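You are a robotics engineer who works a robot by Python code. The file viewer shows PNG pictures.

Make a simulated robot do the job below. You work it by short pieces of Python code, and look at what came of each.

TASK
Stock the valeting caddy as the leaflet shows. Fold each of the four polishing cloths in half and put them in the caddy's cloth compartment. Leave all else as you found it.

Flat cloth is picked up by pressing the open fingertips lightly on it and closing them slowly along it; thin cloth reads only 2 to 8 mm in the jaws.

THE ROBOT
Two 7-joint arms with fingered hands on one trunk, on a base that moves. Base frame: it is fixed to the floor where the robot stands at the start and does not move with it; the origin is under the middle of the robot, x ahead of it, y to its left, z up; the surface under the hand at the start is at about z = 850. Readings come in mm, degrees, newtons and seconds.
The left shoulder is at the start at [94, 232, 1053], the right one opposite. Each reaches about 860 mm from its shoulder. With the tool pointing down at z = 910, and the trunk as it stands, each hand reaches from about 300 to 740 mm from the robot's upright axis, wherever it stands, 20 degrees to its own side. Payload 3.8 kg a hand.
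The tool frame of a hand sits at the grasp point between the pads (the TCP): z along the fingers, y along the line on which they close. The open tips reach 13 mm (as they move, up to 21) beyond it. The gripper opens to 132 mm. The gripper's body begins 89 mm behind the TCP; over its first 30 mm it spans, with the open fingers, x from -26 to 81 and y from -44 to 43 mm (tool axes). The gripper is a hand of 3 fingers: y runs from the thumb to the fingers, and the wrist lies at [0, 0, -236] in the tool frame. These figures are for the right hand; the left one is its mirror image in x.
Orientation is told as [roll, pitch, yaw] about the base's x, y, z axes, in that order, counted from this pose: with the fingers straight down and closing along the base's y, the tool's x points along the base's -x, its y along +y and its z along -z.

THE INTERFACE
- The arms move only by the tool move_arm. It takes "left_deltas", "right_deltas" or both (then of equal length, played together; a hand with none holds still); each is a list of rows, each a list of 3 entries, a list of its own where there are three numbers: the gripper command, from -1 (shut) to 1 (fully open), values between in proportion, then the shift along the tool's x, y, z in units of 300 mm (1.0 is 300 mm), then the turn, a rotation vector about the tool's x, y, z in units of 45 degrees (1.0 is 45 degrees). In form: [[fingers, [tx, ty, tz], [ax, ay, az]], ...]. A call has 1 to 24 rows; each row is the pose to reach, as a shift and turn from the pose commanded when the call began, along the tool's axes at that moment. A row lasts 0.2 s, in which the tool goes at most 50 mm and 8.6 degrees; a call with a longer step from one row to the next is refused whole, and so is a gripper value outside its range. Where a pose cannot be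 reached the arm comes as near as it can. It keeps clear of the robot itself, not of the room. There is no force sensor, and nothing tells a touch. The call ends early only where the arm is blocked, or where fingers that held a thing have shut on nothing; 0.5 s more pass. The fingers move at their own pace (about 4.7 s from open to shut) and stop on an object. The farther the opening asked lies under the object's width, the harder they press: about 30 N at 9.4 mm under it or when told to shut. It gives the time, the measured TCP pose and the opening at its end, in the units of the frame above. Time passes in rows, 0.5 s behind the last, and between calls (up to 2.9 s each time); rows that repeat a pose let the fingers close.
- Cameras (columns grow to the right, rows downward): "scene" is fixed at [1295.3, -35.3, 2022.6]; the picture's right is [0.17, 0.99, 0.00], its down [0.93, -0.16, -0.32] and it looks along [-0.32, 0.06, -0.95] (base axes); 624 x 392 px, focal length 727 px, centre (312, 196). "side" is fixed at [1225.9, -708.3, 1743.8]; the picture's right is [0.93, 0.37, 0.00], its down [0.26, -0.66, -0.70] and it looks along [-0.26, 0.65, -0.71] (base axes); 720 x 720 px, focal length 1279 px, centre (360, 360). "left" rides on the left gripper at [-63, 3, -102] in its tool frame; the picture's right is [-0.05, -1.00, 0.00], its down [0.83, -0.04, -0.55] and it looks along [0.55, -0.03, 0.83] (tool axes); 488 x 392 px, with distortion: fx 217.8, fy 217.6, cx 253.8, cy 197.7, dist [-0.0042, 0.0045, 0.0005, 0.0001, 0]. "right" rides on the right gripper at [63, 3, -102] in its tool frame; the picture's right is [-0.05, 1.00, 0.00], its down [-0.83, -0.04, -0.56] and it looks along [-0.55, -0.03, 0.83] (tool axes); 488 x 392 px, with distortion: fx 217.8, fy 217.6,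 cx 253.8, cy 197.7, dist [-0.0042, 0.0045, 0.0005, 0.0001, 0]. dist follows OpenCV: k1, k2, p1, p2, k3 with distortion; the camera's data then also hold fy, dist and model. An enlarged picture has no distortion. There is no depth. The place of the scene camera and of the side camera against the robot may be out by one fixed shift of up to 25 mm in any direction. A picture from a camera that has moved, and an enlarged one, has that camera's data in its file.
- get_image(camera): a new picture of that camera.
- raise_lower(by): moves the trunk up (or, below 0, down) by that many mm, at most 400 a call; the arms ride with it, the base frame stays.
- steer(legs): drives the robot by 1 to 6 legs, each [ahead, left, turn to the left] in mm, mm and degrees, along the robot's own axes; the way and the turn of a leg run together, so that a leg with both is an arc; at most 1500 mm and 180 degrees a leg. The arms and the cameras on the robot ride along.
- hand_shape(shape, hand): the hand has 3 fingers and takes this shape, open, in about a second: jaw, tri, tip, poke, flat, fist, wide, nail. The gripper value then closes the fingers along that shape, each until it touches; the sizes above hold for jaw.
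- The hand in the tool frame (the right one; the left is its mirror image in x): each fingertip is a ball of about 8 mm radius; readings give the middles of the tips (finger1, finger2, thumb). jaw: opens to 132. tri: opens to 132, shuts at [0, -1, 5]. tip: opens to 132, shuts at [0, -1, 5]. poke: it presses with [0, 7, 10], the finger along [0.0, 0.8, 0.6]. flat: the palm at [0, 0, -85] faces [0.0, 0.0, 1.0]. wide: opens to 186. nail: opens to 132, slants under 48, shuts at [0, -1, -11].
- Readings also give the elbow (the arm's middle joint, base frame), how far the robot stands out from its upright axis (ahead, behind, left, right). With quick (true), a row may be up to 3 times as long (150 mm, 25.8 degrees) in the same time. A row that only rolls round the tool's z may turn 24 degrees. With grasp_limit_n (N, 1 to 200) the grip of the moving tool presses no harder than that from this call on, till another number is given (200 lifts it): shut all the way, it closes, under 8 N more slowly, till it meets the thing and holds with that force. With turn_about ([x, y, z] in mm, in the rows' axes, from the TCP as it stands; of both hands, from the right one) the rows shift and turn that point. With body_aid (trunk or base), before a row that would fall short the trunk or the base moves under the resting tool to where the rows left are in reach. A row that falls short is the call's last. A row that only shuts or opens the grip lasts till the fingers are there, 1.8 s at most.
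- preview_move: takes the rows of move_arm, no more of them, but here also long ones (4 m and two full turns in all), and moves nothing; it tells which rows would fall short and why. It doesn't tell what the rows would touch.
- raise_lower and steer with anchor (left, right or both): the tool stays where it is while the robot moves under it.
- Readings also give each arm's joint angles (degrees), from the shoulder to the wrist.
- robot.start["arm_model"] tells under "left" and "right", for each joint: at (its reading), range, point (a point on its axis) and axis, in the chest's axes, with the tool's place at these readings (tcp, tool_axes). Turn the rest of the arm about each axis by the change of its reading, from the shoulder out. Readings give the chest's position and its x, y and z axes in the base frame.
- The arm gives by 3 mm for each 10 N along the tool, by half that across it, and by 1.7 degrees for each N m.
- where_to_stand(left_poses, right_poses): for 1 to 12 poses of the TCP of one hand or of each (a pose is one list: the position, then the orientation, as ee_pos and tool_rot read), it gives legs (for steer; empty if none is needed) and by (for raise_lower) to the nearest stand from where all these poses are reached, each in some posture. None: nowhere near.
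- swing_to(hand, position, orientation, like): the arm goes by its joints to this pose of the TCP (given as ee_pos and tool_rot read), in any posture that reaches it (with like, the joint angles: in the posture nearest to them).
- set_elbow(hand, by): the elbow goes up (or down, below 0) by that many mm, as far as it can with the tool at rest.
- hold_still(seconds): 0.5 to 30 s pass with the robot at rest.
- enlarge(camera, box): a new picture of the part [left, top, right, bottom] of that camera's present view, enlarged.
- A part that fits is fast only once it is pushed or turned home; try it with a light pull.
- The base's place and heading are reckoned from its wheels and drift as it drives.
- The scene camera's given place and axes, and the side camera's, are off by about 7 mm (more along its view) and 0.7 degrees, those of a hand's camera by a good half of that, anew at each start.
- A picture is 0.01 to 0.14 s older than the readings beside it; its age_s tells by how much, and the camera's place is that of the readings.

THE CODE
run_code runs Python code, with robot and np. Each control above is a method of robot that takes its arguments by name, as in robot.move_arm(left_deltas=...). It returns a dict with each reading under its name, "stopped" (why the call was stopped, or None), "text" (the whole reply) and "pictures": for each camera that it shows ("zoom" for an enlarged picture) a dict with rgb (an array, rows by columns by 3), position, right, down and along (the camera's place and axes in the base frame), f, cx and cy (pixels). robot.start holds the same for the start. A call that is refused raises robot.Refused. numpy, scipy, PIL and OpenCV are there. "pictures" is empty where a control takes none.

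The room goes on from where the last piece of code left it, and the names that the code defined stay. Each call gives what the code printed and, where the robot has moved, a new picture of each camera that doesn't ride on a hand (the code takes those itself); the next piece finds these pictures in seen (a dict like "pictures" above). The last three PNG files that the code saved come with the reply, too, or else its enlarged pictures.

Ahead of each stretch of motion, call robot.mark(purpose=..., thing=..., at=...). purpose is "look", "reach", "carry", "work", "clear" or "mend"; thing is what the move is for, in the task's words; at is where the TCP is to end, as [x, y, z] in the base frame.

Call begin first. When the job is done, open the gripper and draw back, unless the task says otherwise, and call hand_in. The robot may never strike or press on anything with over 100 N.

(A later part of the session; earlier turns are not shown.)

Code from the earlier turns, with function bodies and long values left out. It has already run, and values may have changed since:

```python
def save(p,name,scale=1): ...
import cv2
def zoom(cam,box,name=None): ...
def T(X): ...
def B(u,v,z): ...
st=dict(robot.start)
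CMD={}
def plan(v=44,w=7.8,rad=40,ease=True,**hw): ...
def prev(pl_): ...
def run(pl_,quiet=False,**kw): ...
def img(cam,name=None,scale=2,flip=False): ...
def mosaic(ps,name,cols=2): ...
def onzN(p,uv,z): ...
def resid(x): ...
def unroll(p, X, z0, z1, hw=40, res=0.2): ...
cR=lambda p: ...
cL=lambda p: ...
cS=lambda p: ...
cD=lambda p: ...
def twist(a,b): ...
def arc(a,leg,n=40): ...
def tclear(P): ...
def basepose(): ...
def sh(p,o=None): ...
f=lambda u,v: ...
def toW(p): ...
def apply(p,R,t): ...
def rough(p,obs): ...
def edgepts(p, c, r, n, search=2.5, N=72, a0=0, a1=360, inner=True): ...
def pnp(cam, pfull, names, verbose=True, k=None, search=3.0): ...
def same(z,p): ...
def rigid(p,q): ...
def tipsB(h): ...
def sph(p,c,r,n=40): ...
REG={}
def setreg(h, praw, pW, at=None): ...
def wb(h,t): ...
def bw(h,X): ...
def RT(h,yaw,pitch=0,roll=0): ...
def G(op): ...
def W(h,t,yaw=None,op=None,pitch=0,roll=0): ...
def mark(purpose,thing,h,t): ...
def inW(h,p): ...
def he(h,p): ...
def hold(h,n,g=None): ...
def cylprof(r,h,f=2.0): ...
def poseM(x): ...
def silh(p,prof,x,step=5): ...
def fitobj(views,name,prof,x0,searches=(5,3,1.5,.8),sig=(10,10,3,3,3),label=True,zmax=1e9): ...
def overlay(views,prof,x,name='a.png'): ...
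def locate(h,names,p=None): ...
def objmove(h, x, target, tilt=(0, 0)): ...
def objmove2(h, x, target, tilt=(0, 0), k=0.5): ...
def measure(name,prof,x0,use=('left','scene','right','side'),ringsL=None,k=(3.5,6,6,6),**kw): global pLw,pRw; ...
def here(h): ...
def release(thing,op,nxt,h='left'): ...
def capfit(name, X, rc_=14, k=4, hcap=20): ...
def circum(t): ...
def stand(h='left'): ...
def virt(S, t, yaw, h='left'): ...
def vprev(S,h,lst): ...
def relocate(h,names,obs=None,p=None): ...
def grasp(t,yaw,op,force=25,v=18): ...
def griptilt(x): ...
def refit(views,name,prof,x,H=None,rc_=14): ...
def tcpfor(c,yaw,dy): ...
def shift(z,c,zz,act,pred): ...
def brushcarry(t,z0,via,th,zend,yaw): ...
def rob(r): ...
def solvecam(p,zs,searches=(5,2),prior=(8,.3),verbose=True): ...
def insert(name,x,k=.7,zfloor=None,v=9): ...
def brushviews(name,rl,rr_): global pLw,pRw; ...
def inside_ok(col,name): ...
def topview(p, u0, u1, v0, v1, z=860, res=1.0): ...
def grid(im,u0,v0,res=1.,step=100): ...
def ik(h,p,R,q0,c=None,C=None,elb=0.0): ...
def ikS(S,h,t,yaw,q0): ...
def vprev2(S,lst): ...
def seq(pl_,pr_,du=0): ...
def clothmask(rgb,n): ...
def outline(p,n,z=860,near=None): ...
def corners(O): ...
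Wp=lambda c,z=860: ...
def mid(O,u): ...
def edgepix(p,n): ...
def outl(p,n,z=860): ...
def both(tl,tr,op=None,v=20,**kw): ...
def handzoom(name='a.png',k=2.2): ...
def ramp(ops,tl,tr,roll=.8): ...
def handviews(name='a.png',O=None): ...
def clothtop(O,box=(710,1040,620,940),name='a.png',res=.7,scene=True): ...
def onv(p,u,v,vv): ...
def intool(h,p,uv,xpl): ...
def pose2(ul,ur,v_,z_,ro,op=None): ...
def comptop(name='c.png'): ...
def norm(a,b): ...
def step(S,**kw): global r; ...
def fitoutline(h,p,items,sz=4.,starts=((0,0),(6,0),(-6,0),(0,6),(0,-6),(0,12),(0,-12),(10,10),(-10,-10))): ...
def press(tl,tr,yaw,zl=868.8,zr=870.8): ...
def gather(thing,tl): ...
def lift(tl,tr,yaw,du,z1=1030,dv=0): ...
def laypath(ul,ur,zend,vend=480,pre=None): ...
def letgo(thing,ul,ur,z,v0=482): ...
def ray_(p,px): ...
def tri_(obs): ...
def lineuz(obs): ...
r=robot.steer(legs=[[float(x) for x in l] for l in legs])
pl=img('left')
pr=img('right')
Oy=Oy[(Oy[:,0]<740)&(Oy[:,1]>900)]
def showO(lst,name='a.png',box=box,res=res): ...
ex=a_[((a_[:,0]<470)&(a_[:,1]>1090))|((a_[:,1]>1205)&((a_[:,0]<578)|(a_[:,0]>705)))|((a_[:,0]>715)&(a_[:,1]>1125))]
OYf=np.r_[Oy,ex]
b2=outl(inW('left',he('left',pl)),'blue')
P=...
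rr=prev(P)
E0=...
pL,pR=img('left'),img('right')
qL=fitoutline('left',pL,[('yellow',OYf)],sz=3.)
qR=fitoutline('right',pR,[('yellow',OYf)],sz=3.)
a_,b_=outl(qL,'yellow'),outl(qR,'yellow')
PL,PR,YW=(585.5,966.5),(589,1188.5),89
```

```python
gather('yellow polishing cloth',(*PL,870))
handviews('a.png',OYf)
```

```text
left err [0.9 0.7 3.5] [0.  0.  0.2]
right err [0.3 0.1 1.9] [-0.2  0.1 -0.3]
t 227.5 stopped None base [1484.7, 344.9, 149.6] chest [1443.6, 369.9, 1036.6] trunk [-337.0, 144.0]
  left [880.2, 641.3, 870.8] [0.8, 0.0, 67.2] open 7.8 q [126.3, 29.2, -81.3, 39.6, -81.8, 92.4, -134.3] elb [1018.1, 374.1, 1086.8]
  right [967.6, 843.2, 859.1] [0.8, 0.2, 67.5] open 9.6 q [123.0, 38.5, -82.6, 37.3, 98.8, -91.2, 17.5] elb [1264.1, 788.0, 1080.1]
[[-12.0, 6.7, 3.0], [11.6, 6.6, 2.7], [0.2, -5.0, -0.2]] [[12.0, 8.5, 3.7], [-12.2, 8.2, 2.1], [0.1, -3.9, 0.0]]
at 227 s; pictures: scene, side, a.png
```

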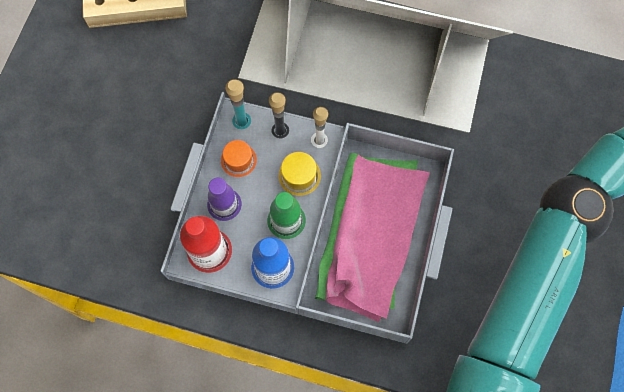

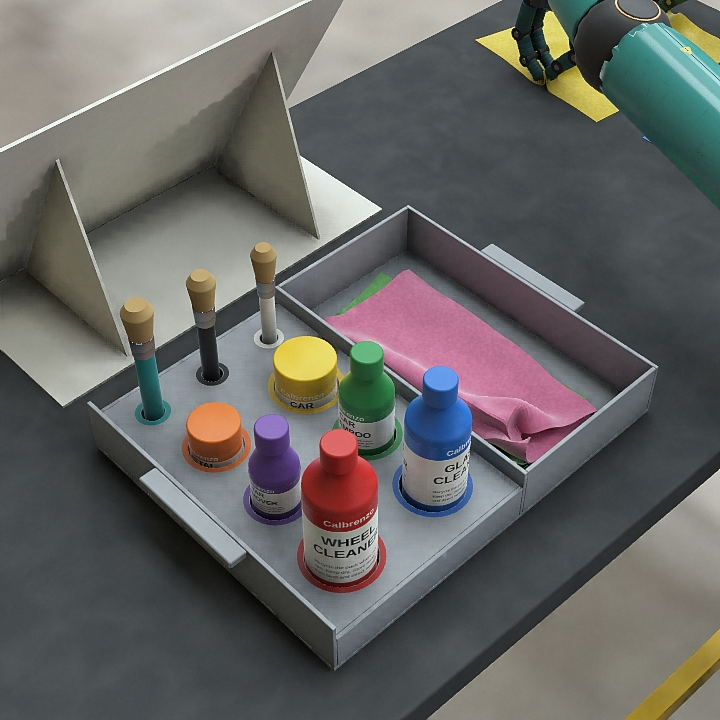

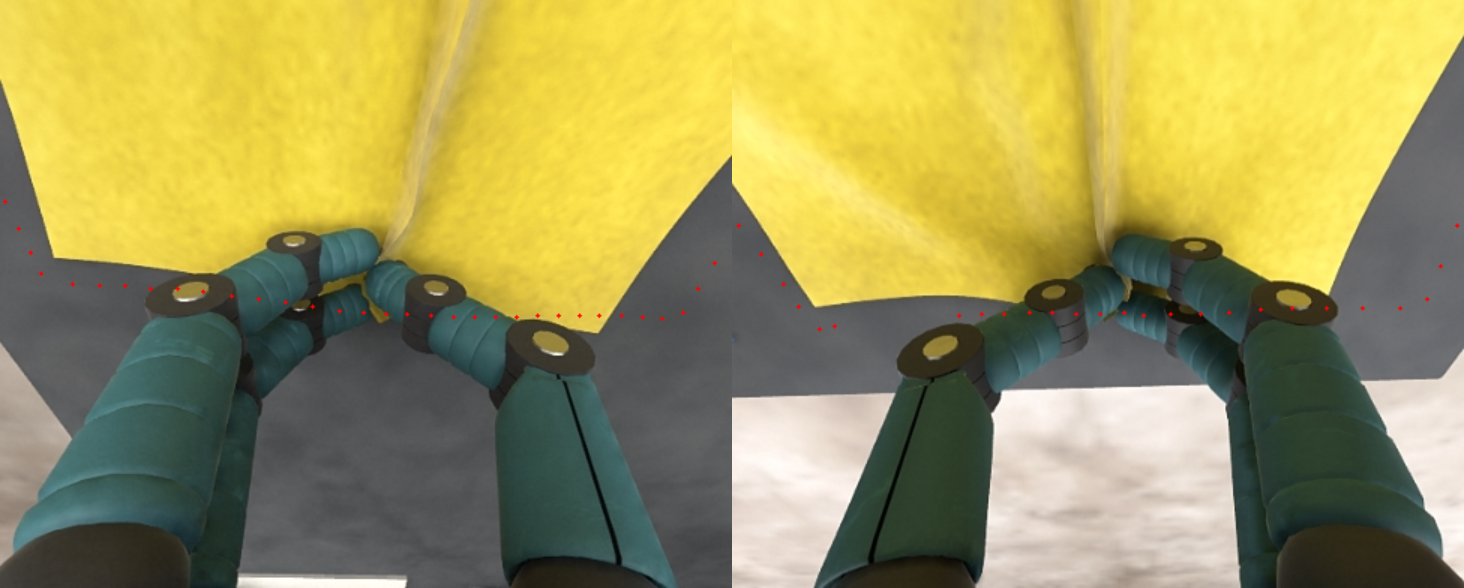

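```python
pL,pR=img('left'),img('right'); qL=inW('left',he('left',pL)); qR=inW('right',he('right',pR))
for q,pts,c0 in((qL,[(53,257),(598,332)],PL),(qR,[(814-732,307),(1322-732,315)],PR)):
    c=np.array([T(onzN(q,np.array([px])/1.5,860)[0]) for px in pts]); print(c.round(1),np.linalg.norm(c[:,:2]-c0,axis=1).round(1))
box=(430,750,900,1260)
mosaic([grid(topview(q,*box,res=.5),box[0],box[2],.5,50) for q in(qL,qR)],'a.png')
def pair(c,yaw,sep,z,roll=0):
    d=np.array([np.cos(np.radians(yaw)),np.sin(np.radians(yaw))])*sep/2
    return {'left':W('left',(c[0]-d[0],c[1]-d[1],z),yaw,None,0,roll),'right':W('right',(c[0]+d[0],c[1]+d[1],z),yaw,None,0,roll)}
SB=(1275,925,227)
def lift2(tl,tr,yaw,SB,z1=1030,cend=(850,735)):
    # lift by the middle line and draw in to the pose which the turn to stand SB brings in front of the compartment
    sep=np.hypot(tl[0]-tr[0],tl[1]-tr[1]); c0=(np.array(tl)+tr)/2
    a=norm(stand(),172); d=np.radians(a[2]-SB[2]); R_=np.array([[np.cos(d),-np.sin(d)],[np.sin(d),np.cos(d)]])
    c1=R_@(np.array(cend)-SB[:2])+a[:2]; y1=180+a[2]-SB[2]; print('carry pose',c1.round(),round(y1))
    P1=plan(left=[W('left',(*tl,889),yaw)],right=[W('right',(*tr,891),yaw)],v=8,ease=False)
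    out={h:list(P1[h]) for h in P1}; n=int(np.ceil(max(10,(np.linalg.norm(c1-c0)+150)/27)))
    for i in range(1,n+1):
        s=i/n; fz=np.sin(np.pi/2*min(1,s/.62)); fz=.5*fz+.5*(3*min(1,s/.62)**2-2*min(1,s/.62)**3); t=max(0,(s-.25)/.75); fx=3*t*t-2*t**3
        pp=pair(c0+(c1-c0)*fx,yaw+(y1-yaw)*fx,sep,890+(z1-890)*fz)
        for h in out: out[h].append((pp[h][0],pp[h][1],CMD[h][2]))
    return out
P=lift2(PL,PR,YW,SB)
print(np.array([np.r_[bw('left',a[0]),bw('right',b[0])] for a,b in zip(P['left'],P['right'])]).round())
print([round(np.linalg.norm(a[0]-b[0])) for a,b in zip(P['right'][:-1],P['right'][1:])])
rr=prev(P)
```

```text
[[461.3 966.6 860. ]
 [685.3 939.9 860. ]] [124.2 103.3]
[[ 715.3 1195.1  860. ]
 [ 498.8 1218.   860. ]] [126.5  94.9]
carry pose [ 860. 1161.] 125
[[ 585.  966.  875.  589. 1188.  878.]
 [ 585.  966.  882.  589. 1188.  884.]
 [ 585.  966.  889.  589. 1188.  891.]
 [ 585.  967.  902.  589. 1188.  902.]
 [ 585.  967.  917.  589. 1188.  917.]
 [ 585.  967.  934.  589. 1188.  934.]
 [ 585.  967.  952.  589. 1188.  952.]
 [ 589.  967.  970.  591. 1189.  970.]
 [ 603.  971.  987.  600. 1193.  987.]
 [ 626.  977. 1002.  614. 1198. 1002.]
 [ 657.  985. 1015.  632. 1205. 1015.]
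 [ 692.  994. 1024.  653. 1213. 1024.]
 [ 731. 1006. 1029.  676. 1221. 1029.]
 [ 771. 1018. 1030.  701. 1228. 1030.]
 [ 809. 1030. 1030.  725. 1235. 1030.]
 [ 845. 1042. 1030.  747. 1241. 1030.]
 [ 877. 1053. 1030.  767. 1246. 1030.]
 [ 901. 1062. 1030.  783. 1249. 1030.]
 [ 917. 1068. 1030.  793. 1252. 1030.]
 [ 923. 1070. 1030.  797. 1252. 1030.]]
[7, 7, 11, 15, 17, 18, 18, 19, 21, 23, 25, 25, 25, 25, 23, 20, 16, 11, 4]
20 rows; every row is in reach
left fingertips at the last pose, as now bent (base frame): [[1221.0, 620.0, 1027.0], [1226.0, 597.0, 1027.0], [1235.0, 611.0, 1030.0]]
right fingertips at the last pose, as now bent (base frame): [[1179.0, 814.0, 1013.0], [1173.0, 838.0, 1014.0], [1188.0, 829.0, 1016.0]]
at 227 s; pictures: scene, side, a.png
```

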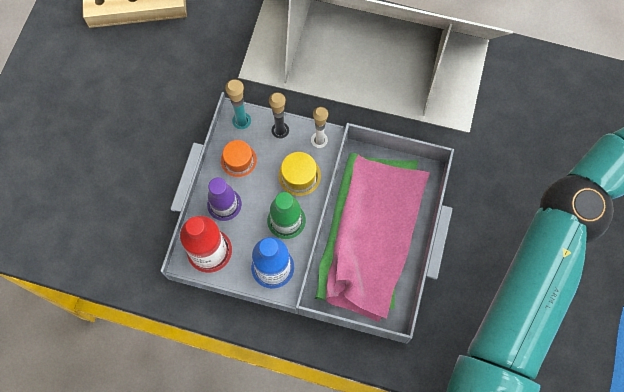

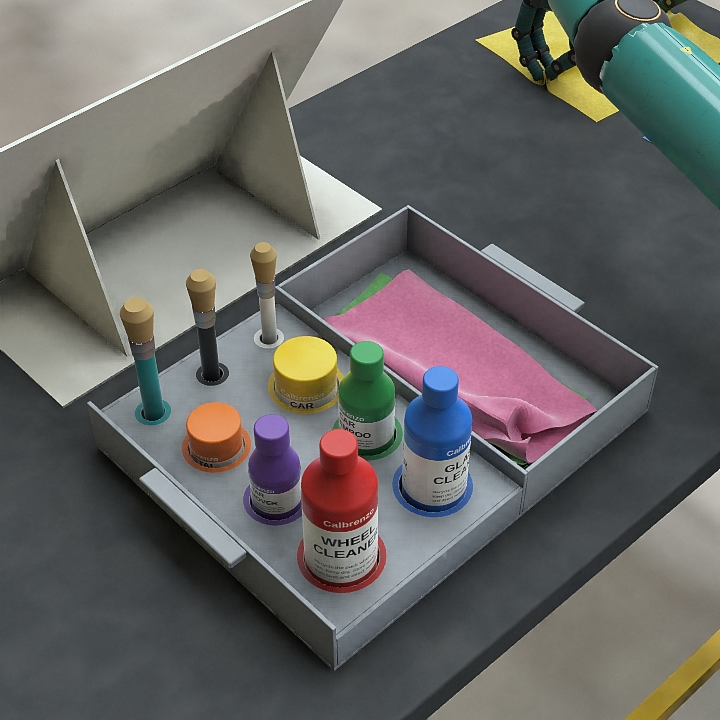

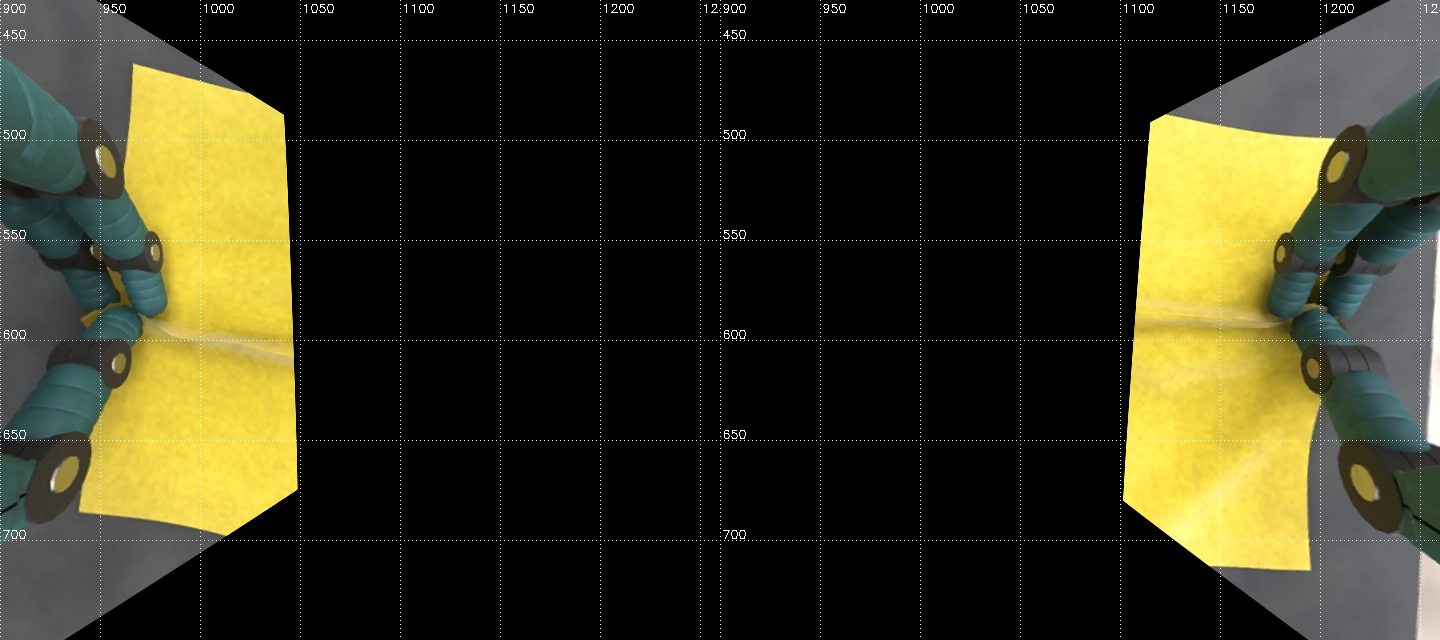

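```python
zd=cD(zoom('side',[450,0,720,150]))
a_,b_=outl(qL,'yellow'),outl(qR,'yellow'); c_=outl(zd,'yellow')
mosaic([showO([(OYf,(120,120,120)),(c_,(255,255,0)),(a_,(0,255,0)),(b_,(255,0,0))],box=(420,760,900,1260),res=.5),zd['rgb']],'a.png',2)
handzoom('b.png')
```

```text
at 227 s; pictures: a.png, b.png
```

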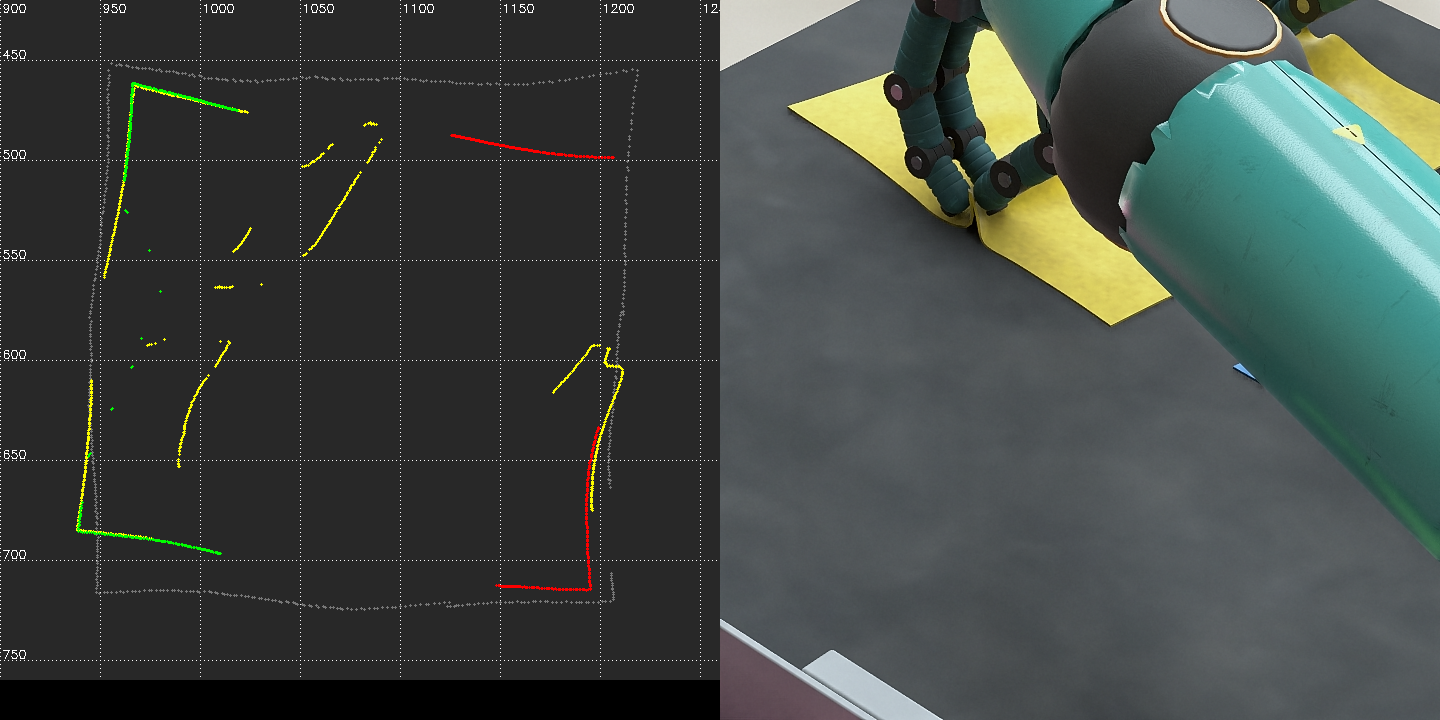

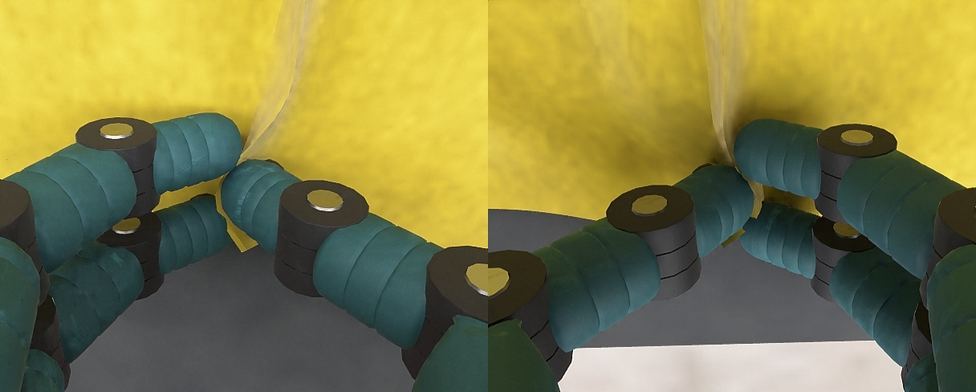

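```python
mark('mend','spread the yellow polishing cloth for an even pinch','left',(*PL,870))
ops=[(14,.6),(20,1.2),(26,1.2),(32,1.2),(38,1.2),(44,1.2)]
P={h:[(CMD[h][0]+[0,0,dz],CMD[h][1],G(o)) for o,dz in ops] for h in('left','right')}
run(P)
def ystate(col='yellow',O=None,box=(420,760,900,1260),name='a.png'):
    global pL,pR,qL,qR,a_,b_
    pL,pR=img('left'),img('right'); qL=inW('left',he('left',pL)); qR=inW('right',he('right',pR)); a_,b_=outl(qL,col),outl(qR,col)
    mosaic([cv2.resize(pL['rgb'],None,fx=1.3,fy=1.3),cv2.resize(pR['rgb'],None,fx=1.3,fy=1.3),showO([(O,(120,120,120)),(a_,(0,255,0)),(b_,(255,0,0))],box=box,res=.6)],name,3)
    print(st['left_fingertips'],st['right_fingertips'])
ystate(O=OYf)
```

```text
left err [0.1 0.6 2.6] [0.1 0.2 0.3]
right err [ 0.9 -0.3  1.2] [-0.2 -0.1 -0.3]
t 230.0 stopped None base [1484.7, 344.9, 149.6] chest [1443.6, 369.9, 1036.5] trunk [-337.0, 144.0]
  left [879.4, 641.2, 871.1] [1.0, 0.0, 67.3] open 45.6 q [126.4, 29.2, -81.3, 39.6, -81.9, 92.4, -134.2] elb [1018.1, 374.1, 1086.8]
  right [968.2, 842.8, 859.6] [0.6, 0.1, 67.5] open 41.9 q [123.1, 38.4, -82.5, 37.3, 98.8, -91.5, 17.5] elb [1264.1, 788.0, 1080.1]
[[-11.9, 29.9, 4.0], [11.8, 31.6, 5.1], [0.4, -27.9, 2.3]] [[11.8, 22.5, 2.8], [-11.4, 28.4, 5.4], [0.0, -26.6, 2.2]]
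at 231 s; pictures: scene, side, a.png
```

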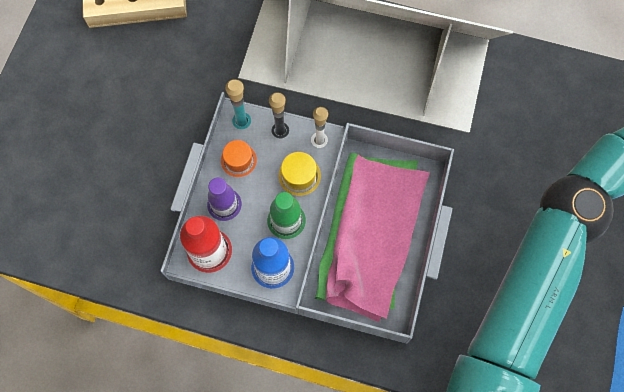

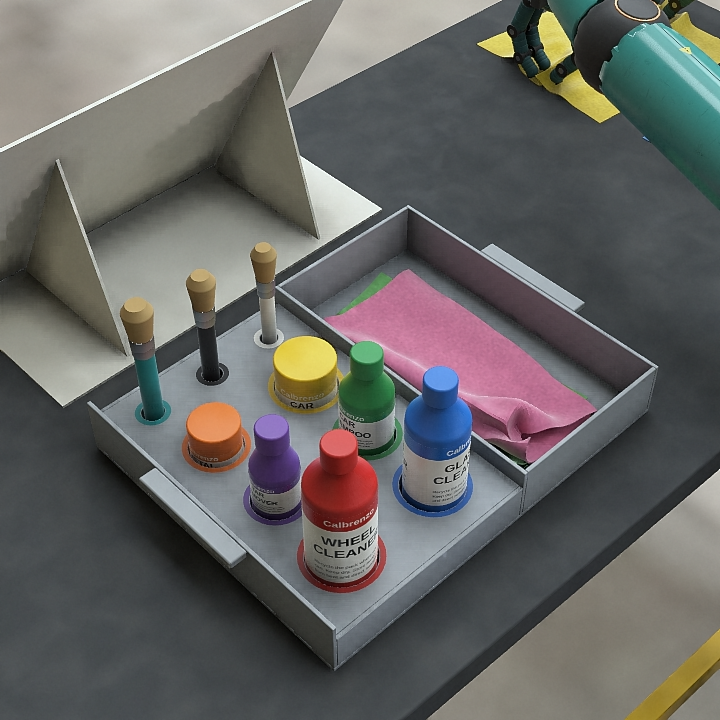

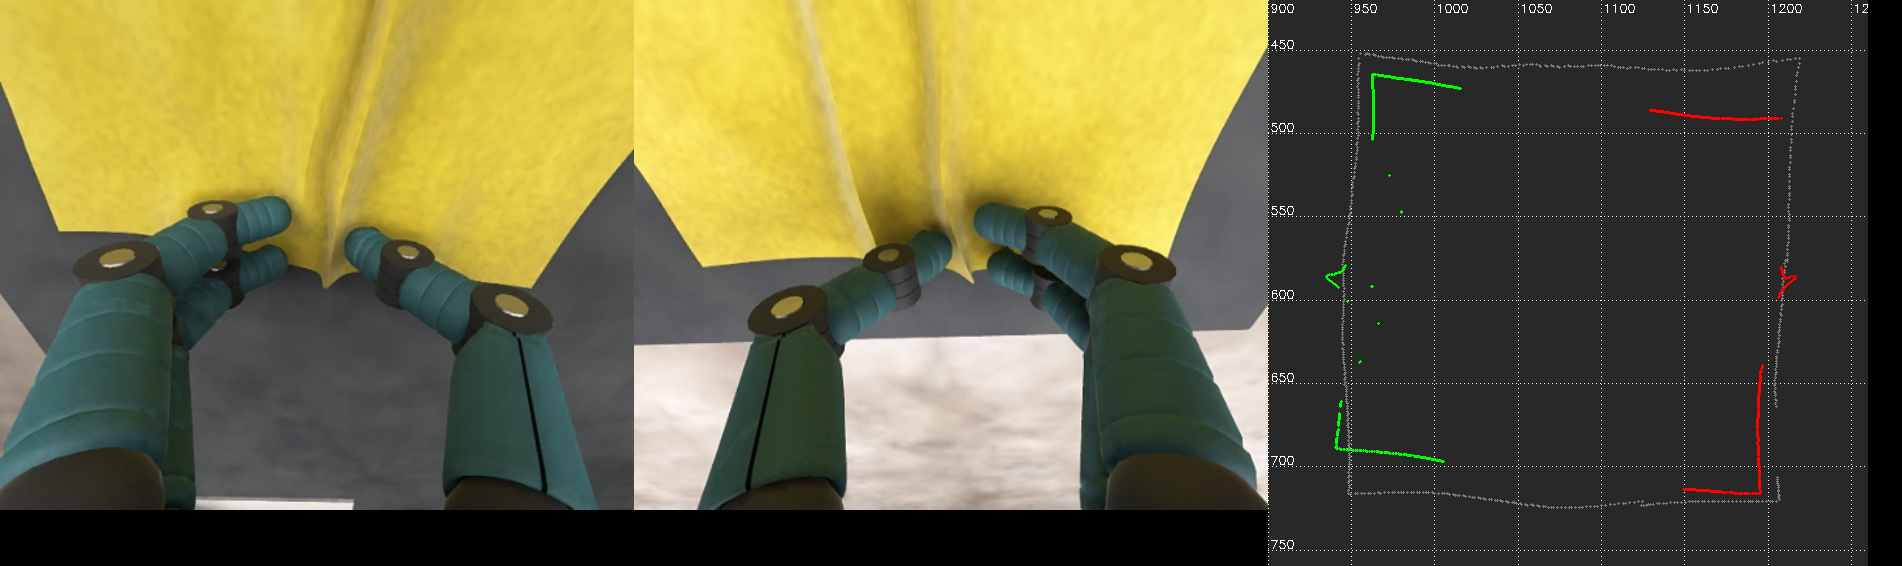

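```python
r1=robot.get_image(camera='left'); print(r1['text']); print({k:v for k,v in r1['pictures']['left'].items() if k not in('rgb',)})
ystate(O=OYf)
zd=cD(zoom('side',[450,0,720,150])); save(zd,'b.png')
```

```text
taken
{'position': array([902.6, 699.5, 971.6]), 'right': array([ 0.9, -0.3, -0. ]), 'down': array([-0.3, -0.8,  0.6]), 'along': array([-0.2, -0.5, -0.8]), 'f': 217.8, 'cx': 253.8, 'cy': 197.7, 'fy': 217.6, 'dist': array([-0.,  0.,  0.,  0.,  0.]), 'model': 'radial', 'age_s': 0.033}
[[-11.9, 29.9, 4.0], [11.8, 31.6, 5.1], [0.4, -27.9, 2.3]] [[11.8, 22.5, 2.8], [-11.4, 28.4, 5.4], [0.0, -26.6, 2.2]]
at 231 s; pictures: a.png, b.png
```

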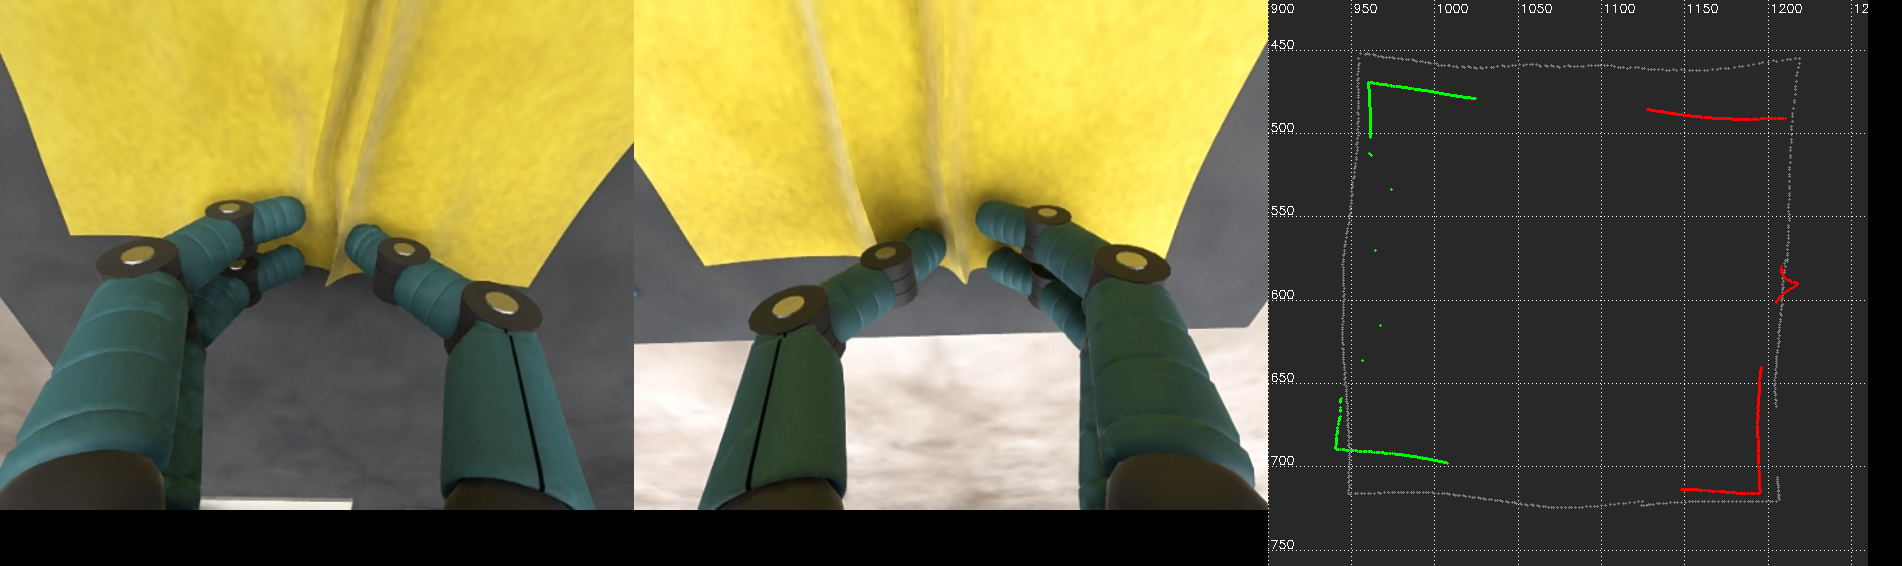

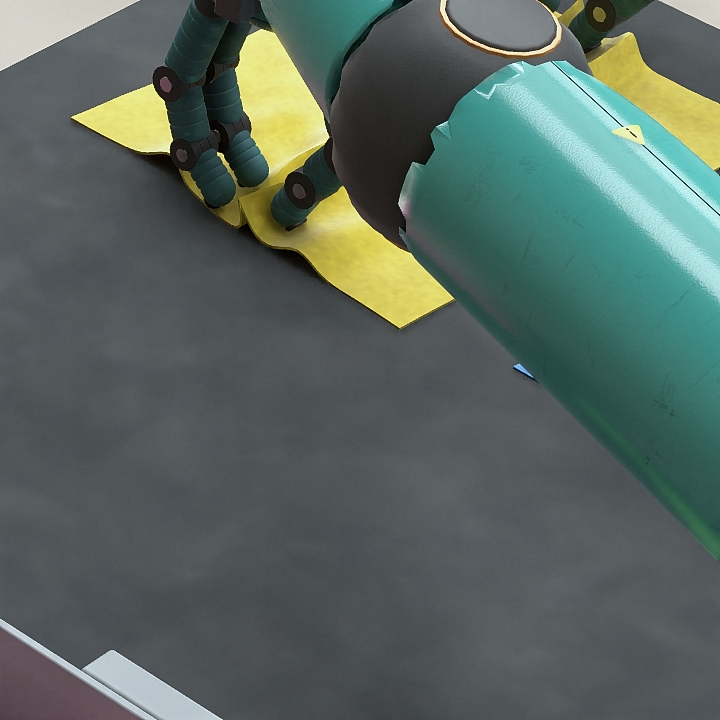

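```python
print(CMD['left'][2],CMD['right'][2],G(44),G(14),G(0))
rr=robot.preview_move(left_deltas=[[float(CMD['left'][2]),[0,0,0],[0,0,0]]],right_deltas=[[float(CMD['right'][2]),[0,0,0],[0,0,0]]]); print(rr['text'])
print(r['text'] if r else '')
handzoom('a.png')
```

```text
-0.33333333333333337 -0.33333333333333337 -0.33333333333333337 -0.7878787878787878 -1.0
every row is in reach
left fingertips at the last pose, as now bent (base frame): [[869.0, 658.0, 865.0], [860.0, 636.0, 866.0], [895.0, 634.0, 865.0]]
right fingertips at the last pose, as now bent (base frame): [[950.0, 837.0, 854.0], [955.0, 861.0, 855.0], [982.0, 837.0, 856.0]]
time_s: 220.0
left_ee_pos: [1070.6, 413.4, 974.2]
left_tool_rot: [1.9, -0.1, 121.9]
left_opening: 20.8
left_shape: jaw
left_fingertips: [[-12.4, 19.3, 5.8], [11.3, 18.8, 6.4], [-0.6, -20.1, 4.6]]
left_joint angles: [140.0, 75.2, -78.3, 123.8, -61.8, 94.1, -37.5]
left_elbow: [996.2, 131.0, 1182.0]
right_ee_pos: [961.6, 591.2, 963.7]
right_tool_rot: [2.0, 0.1, 122.1]
right_opening: 22.3
right_shape: jaw
right_fingertips: [[12.2, 19.4, 4.6], [-12.3, 19.0, 5.4], [-0.2, -19.4, 3.5]]
right_joint angles: [136.6, 27.9, -78.0, 56.9, 105.1, -97.1, -2.6]
right_elbow: [1237.0, 715.0, 1145.0]
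trunk travel left (down, up): [-337.0, 144.0]
robot x, y, heading: [1484.7, 344.9, 149.6]
stands out: [620.0, 280.0, 500.0, 300.0]
chest position: [1443.2, 370.0, 1036.6]
chest axes: [[-0.7449, 0.4406, -0.501], [-0.509, -0.8607, -0.0001], [-0.4313, 0.2549, 0.8654]]
at 231 s; pictures: scene, side, a.png
```

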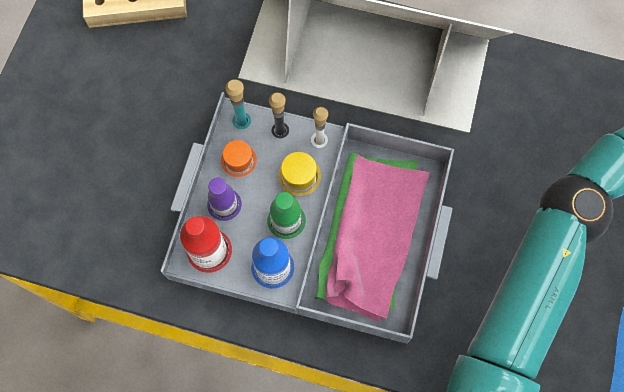

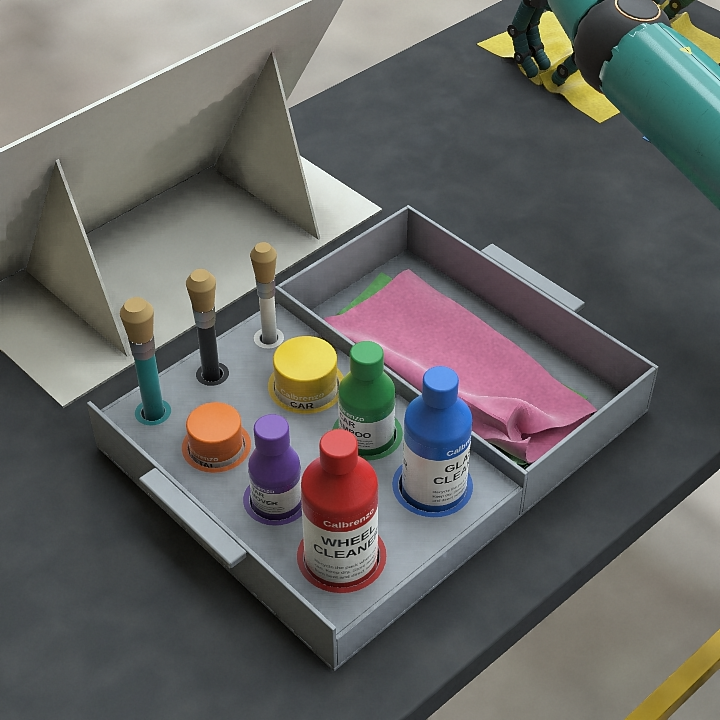

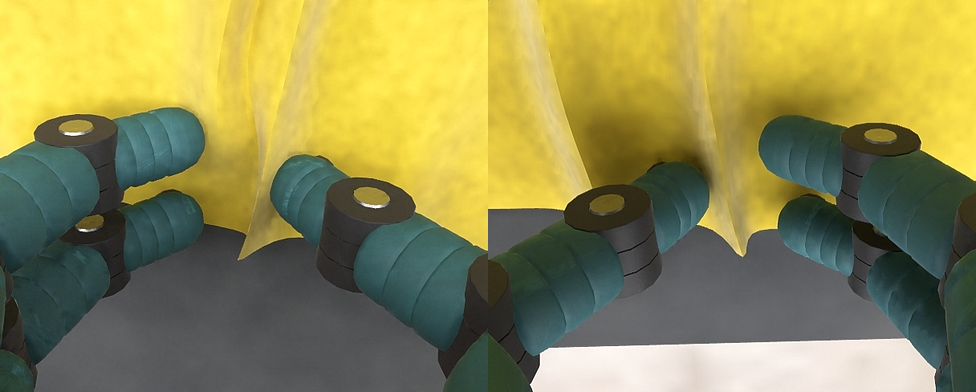

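```python
for h in('left','right'): CMD[h][2]=G(17)
mark('mend','draw the yellow polishing cloth flat','left',(715,968,871))
DL,DR=(664,968),(690,1173)
P=plan(left=[W('left',(587,966.5,897),YW,17,0,.8),W('left',(DL[0]-4,DL[1],895),YW,17,0,.8),W('left',(*DL,881),YW,17,0,.8)],right=[W('right',(590,1188,901),YW,17,0,.8),W('right',(DR[0]-4,DR[1],899),YW,17,0,.8),W('right',(*DR,884),YW,17,0,.8)],v=22,rad=15)
for h,t_,z_ in(('left',DL,870.3),('right',DR,873.4)):
    p_=W(h,(*t_,z_),YW,17,0,.8); P[h]+=[(P[h][-1][0]*.35+p_[0]*.65,p_[1],p_[2]),p_]
rr=prev(P)
r=run(P); print('give',{h:round(st[h+'_ee_pos'][2]-CMD[h][0][2]-E0[h],1) for h in E0})
ystate(O=OYf)
```

```text
10 rows; every row is in reach
left fingertips at the last pose, as now bent (base frame): [[942.0, 630.0, 866.0], [933.0, 608.0, 867.0], [968.0, 606.0, 867.0]]
right fingertips at the last pose, as now bent (base frame): [[1039.0, 786.0, 856.0], [1043.0, 810.0, 856.0], [1070.0, 786.0, 857.0]]
STOPPED time_s: 232.3
left_ee_pos: [904.5, 631.3, 896.0]
left_tool_rot: [0.8, 0.1, 67.3]
left_opening: 17.1
left_shape: jaw
left_fingertips: [[-11.8, 16.0, 5.6], [12.1, 16.0, 4.9], [-0.1, -18.9, 3.9]]
left_joint angles: [128.0, 34.7, -80.2, 52.3, -80.7, 94.1, -126.4]
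left_elbow: [1005.9, 349.0, 1104.3]
right_ee_pos: [997.7, 825.3, 886.1]
right_tool_rot: [0.7, 0.2, 67.5]
right_opening: 17.1
right_shape: jaw
right_fingertips: [[11.5, 15.3, 5.0], [-12.6, 15.9, 4.7], [0.7, -17.9, 4.2]]
right_joint angles: [125.8, 48.1, -84.5, 56.6, 102.1, -91.3, 27.7]
right_elbow: [1300.1, 823.0, 1104.9]
left joints allow a turn about the tool's z of: [40.0, -300.0]
right joints allow a turn about the tool's z of: [140.0, -200.0]
trunk travel left (down, up): [-337.0, 145.0]
robot x, y, heading: [1484.6, 344.9, 149.6]
stands out: [720.0, 280.0, 310.0, 390.0]
chest position: [1442.8, 370.2, 1036.3]
chest axes: [[-0.7444, 0.4407, -0.5016], [-0.5094, -0.8605, 0.0], [-0.4317, 0.2555, 0.8651]]
stopped in row 4 (left hand): the held thing left the tool; the commanded pose is now the measured one
left err [0. 0. 0.] [0. 0. 0.]
right err [0. 0. 0.] [0. 0. 0.]
t 232.3 stopped stopped in row 4 (left hand): the held thing left the tool; the commanded pose is now the measured one base [1484.6, 344.9, 149.6] chest [1442.8, 370.2, 1036.3] trunk [-337.0, 145.0]
  left [904.5, 631.3, 896.0] [0.8, 0.1, 67.3] open 17.1 q [128.0, 34.7, -80.2, 52.3, -80.7, 94.1, -126.4] elb [1005.9, 349.0, 1104.3]
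  right [997.7, 825.3, 886.1] [0.7, 0.2, 67.5] open 17.1 q [125.8, 48.1, -84.5, 56.6, 102.1, -91.3, 27.7] elb [1300.1, 823.0, 1104.9]
give {'left': np.float64(-0.2), 'right': np.float64(0.1)}
[[-11.8, 16.0, 5.6], [12.1, 16.0, 4.9], [-0.1, -18.9, 3.9]] [[11.5, 15.3, 5.0], [-12.6, 15.9, 4.7], [0.7, -17.9, 4.2]]
at 232 s; pictures: scene, side, a.png
```

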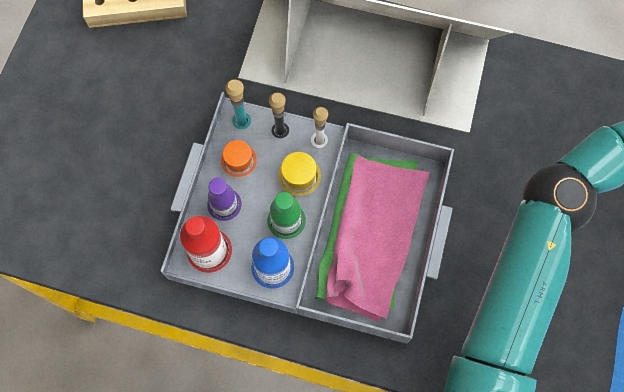

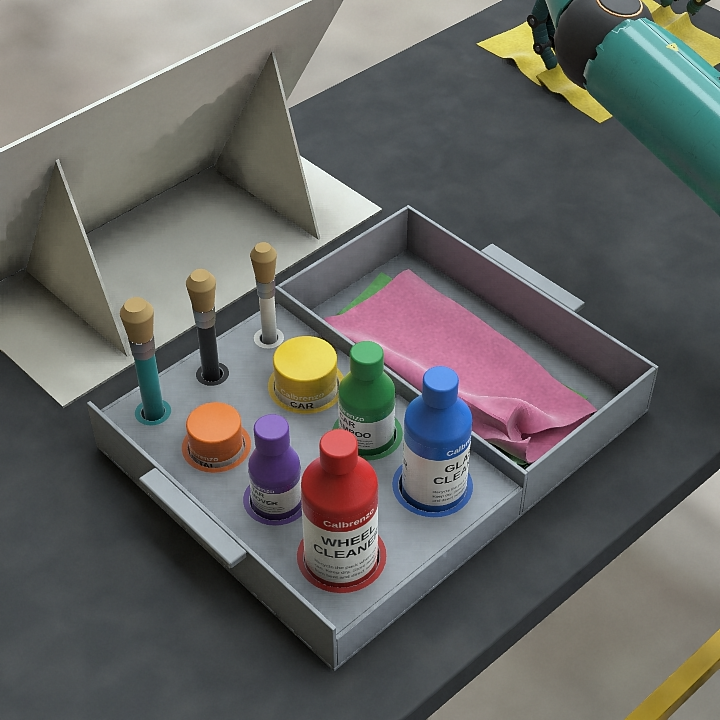

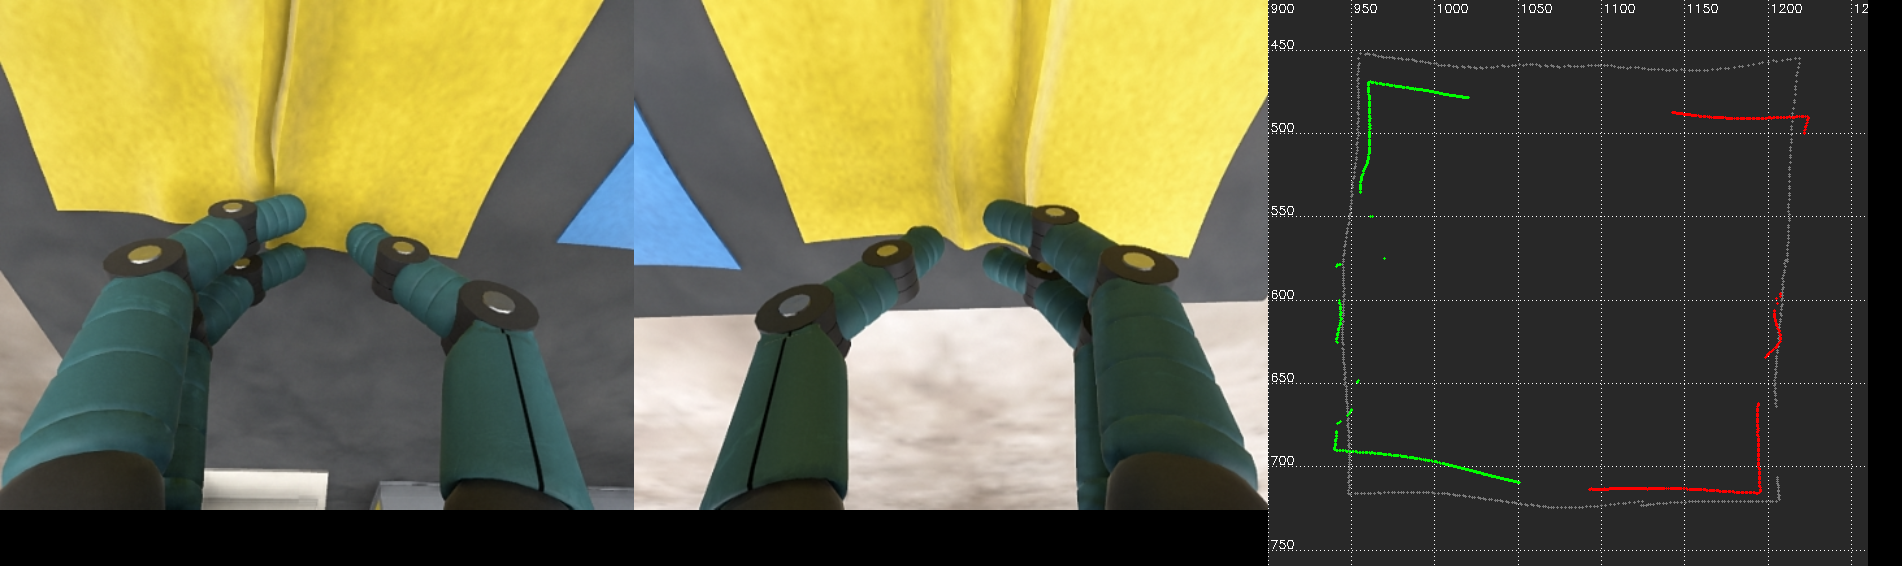

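```python
for h in('left','right'): CMD[h][2]=G(17)
DL,DR=(666,968),(690,1172)
P=plan(left=[W('left',(DL[0]-4,DL[1],895),YW,17,0,.8),W('left',(*DL,881),YW,17,0,.8)],right=[W('right',(DR[0]-4,DR[1],899),YW,17,0,.8),W('right',(*DR,884),YW,17,0,.8)],v=22,rad=15)
for h,t_,z_ in(('left',DL,870.3),('right',DR,873.4)):
    p_=W(h,(*t_,z_),YW,17,0,.8); P[h]+=[(P[h][-1][0]*.35+p_[0]*.65,p_[1],p_[2]),p_]
r=run(P); print('give',{h:round(st[h+'_ee_pos'][2]-CMD[h][0][2]-E0[h],1) for h in E0})
ystate(O=OYf)
```

```text
left err [ 0.4 -0.   0.9] [ 0.   0.1 -0.2]
right err [ 0.  -0.2  1.6] [0.1 0.2 0. ]
t 233.9 stopped None base [1484.7, 344.9, 149.6] chest [1443.1, 370.2, 1035.3] trunk [-337.0, 145.0]
  left [954.9, 611.8, 870.9] [0.9, 0.0, 66.8] open 17.1 q [125.3, 41.5, -79.7, 73.4, -81.2, 90.8, -113.2] elb [986.8, 312.9, 1095.9]
  right [1055.5, 790.9, 861.2] [1.0, 0.0, 67.8] open 17.1 q [123.8, 59.2, -84.9, 82.9, 101.5, -86.4, 41.8] elb [1348.9, 862.2, 1106.0]
give {'left': np.float64(0.6), 'right': np.float64(1.7)}
[[-11.8, 16.0, 5.6], [12.1, 16.0, 4.9], [-0.1, -18.9, 3.9]] [[11.5, 15.3, 5.0], [-12.6, 15.9, 4.7], [0.7, -17.9, 4.2]]
at 234 s; pictures: scene, side, a.png
```

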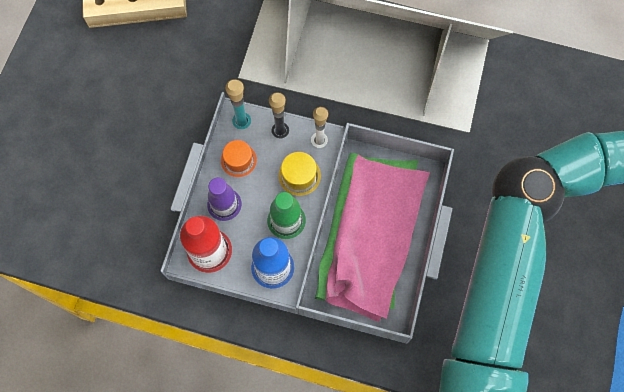

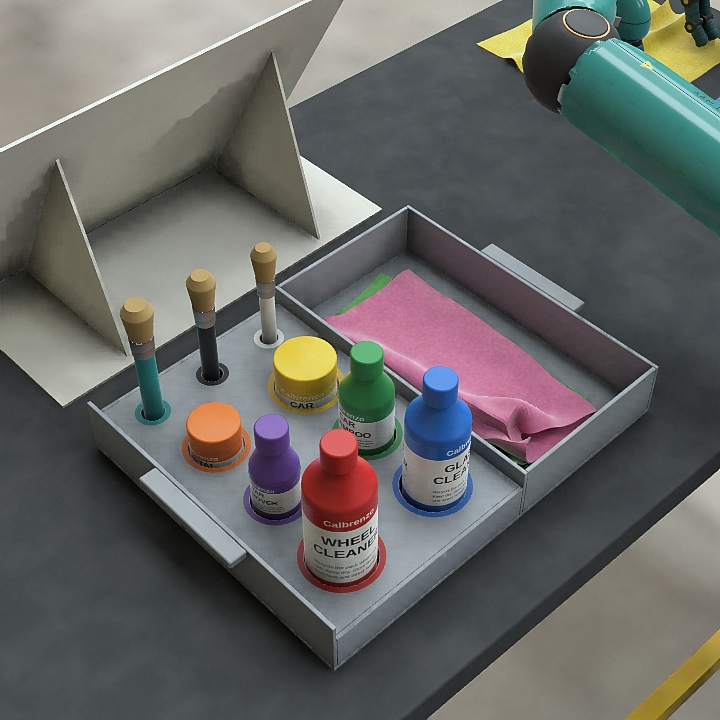

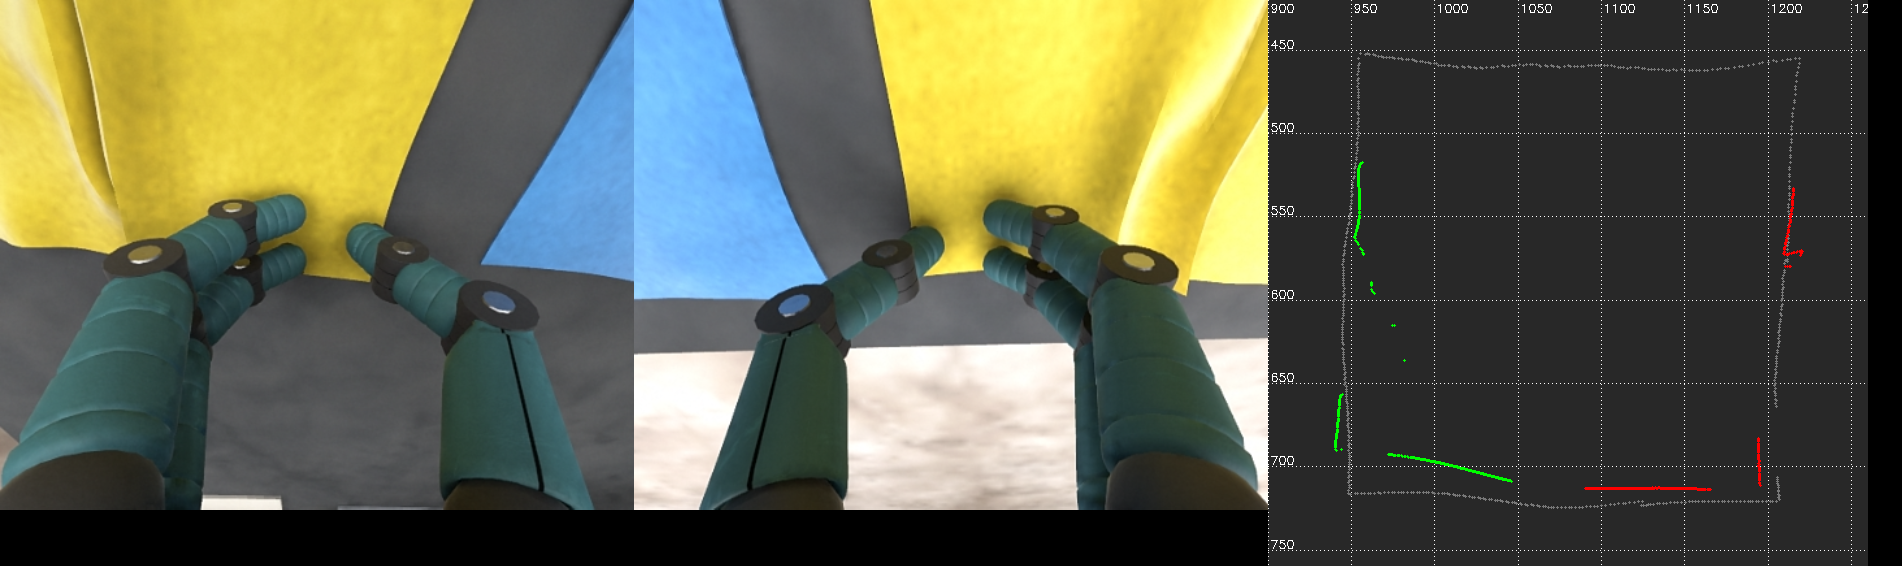

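```python
P={'left':[],'right':[]}
for s in(.08,.24,.42,.6,.78,.92,1):
    P['left'].append(W('left',(DL[0]+47*s,DL[1],869.2),YW,17,0,.8)); P['right'].append(W('right',(DR[0]+43*s,DR[1],873.4),YW,17,0,.8))
r=run(P); print('give',{h:round(st[h+'_ee_pos'][2]-CMD[h][0][2]-E0[h],1) for h in E0})
ystate(O=OYf,box=(420,800,900,1260))
```

```text
left err [ 0.3 -0.   1.3] [ 0.1  0.3 -0.1]
right err [-0.9  0.1  1.7] [0.  0.3 0. ]
t 235.7 stopped None base [1484.7, 344.9, 149.6] chest [1443.0, 370.4, 1035.2] trunk [-337.0, 145.0]
  left [998.3, 594.2, 870.2] [1.1, 0.0, 66.9] open 16.7 q [125.1, 45.1, -78.8, 86.6, -80.9, 90.0, -103.5] elb [981.0, 293.9, 1100.0]
  right [1094.7, 775.7, 861.3] [1.1, 0.1, 67.8] open 15.5 q [123.2, 65.3, -83.8, 95.3, 101.2, -85.7, 48.2] elb [1379.0, 879.0, 1109.9]
give {'left': np.float64(1.0), 'right': np.float64(1.8)}
[[-12.3, 16.9, 5.2], [11.6, 14.9, 4.5], [0.0, -16.9, 4.5]] [[11.5, 15.3, 5.0], [-11.8, 12.3, 4.0], [-0.3, -14.8, 3.7]]
at 236 s; pictures: scene, side, a.png
```

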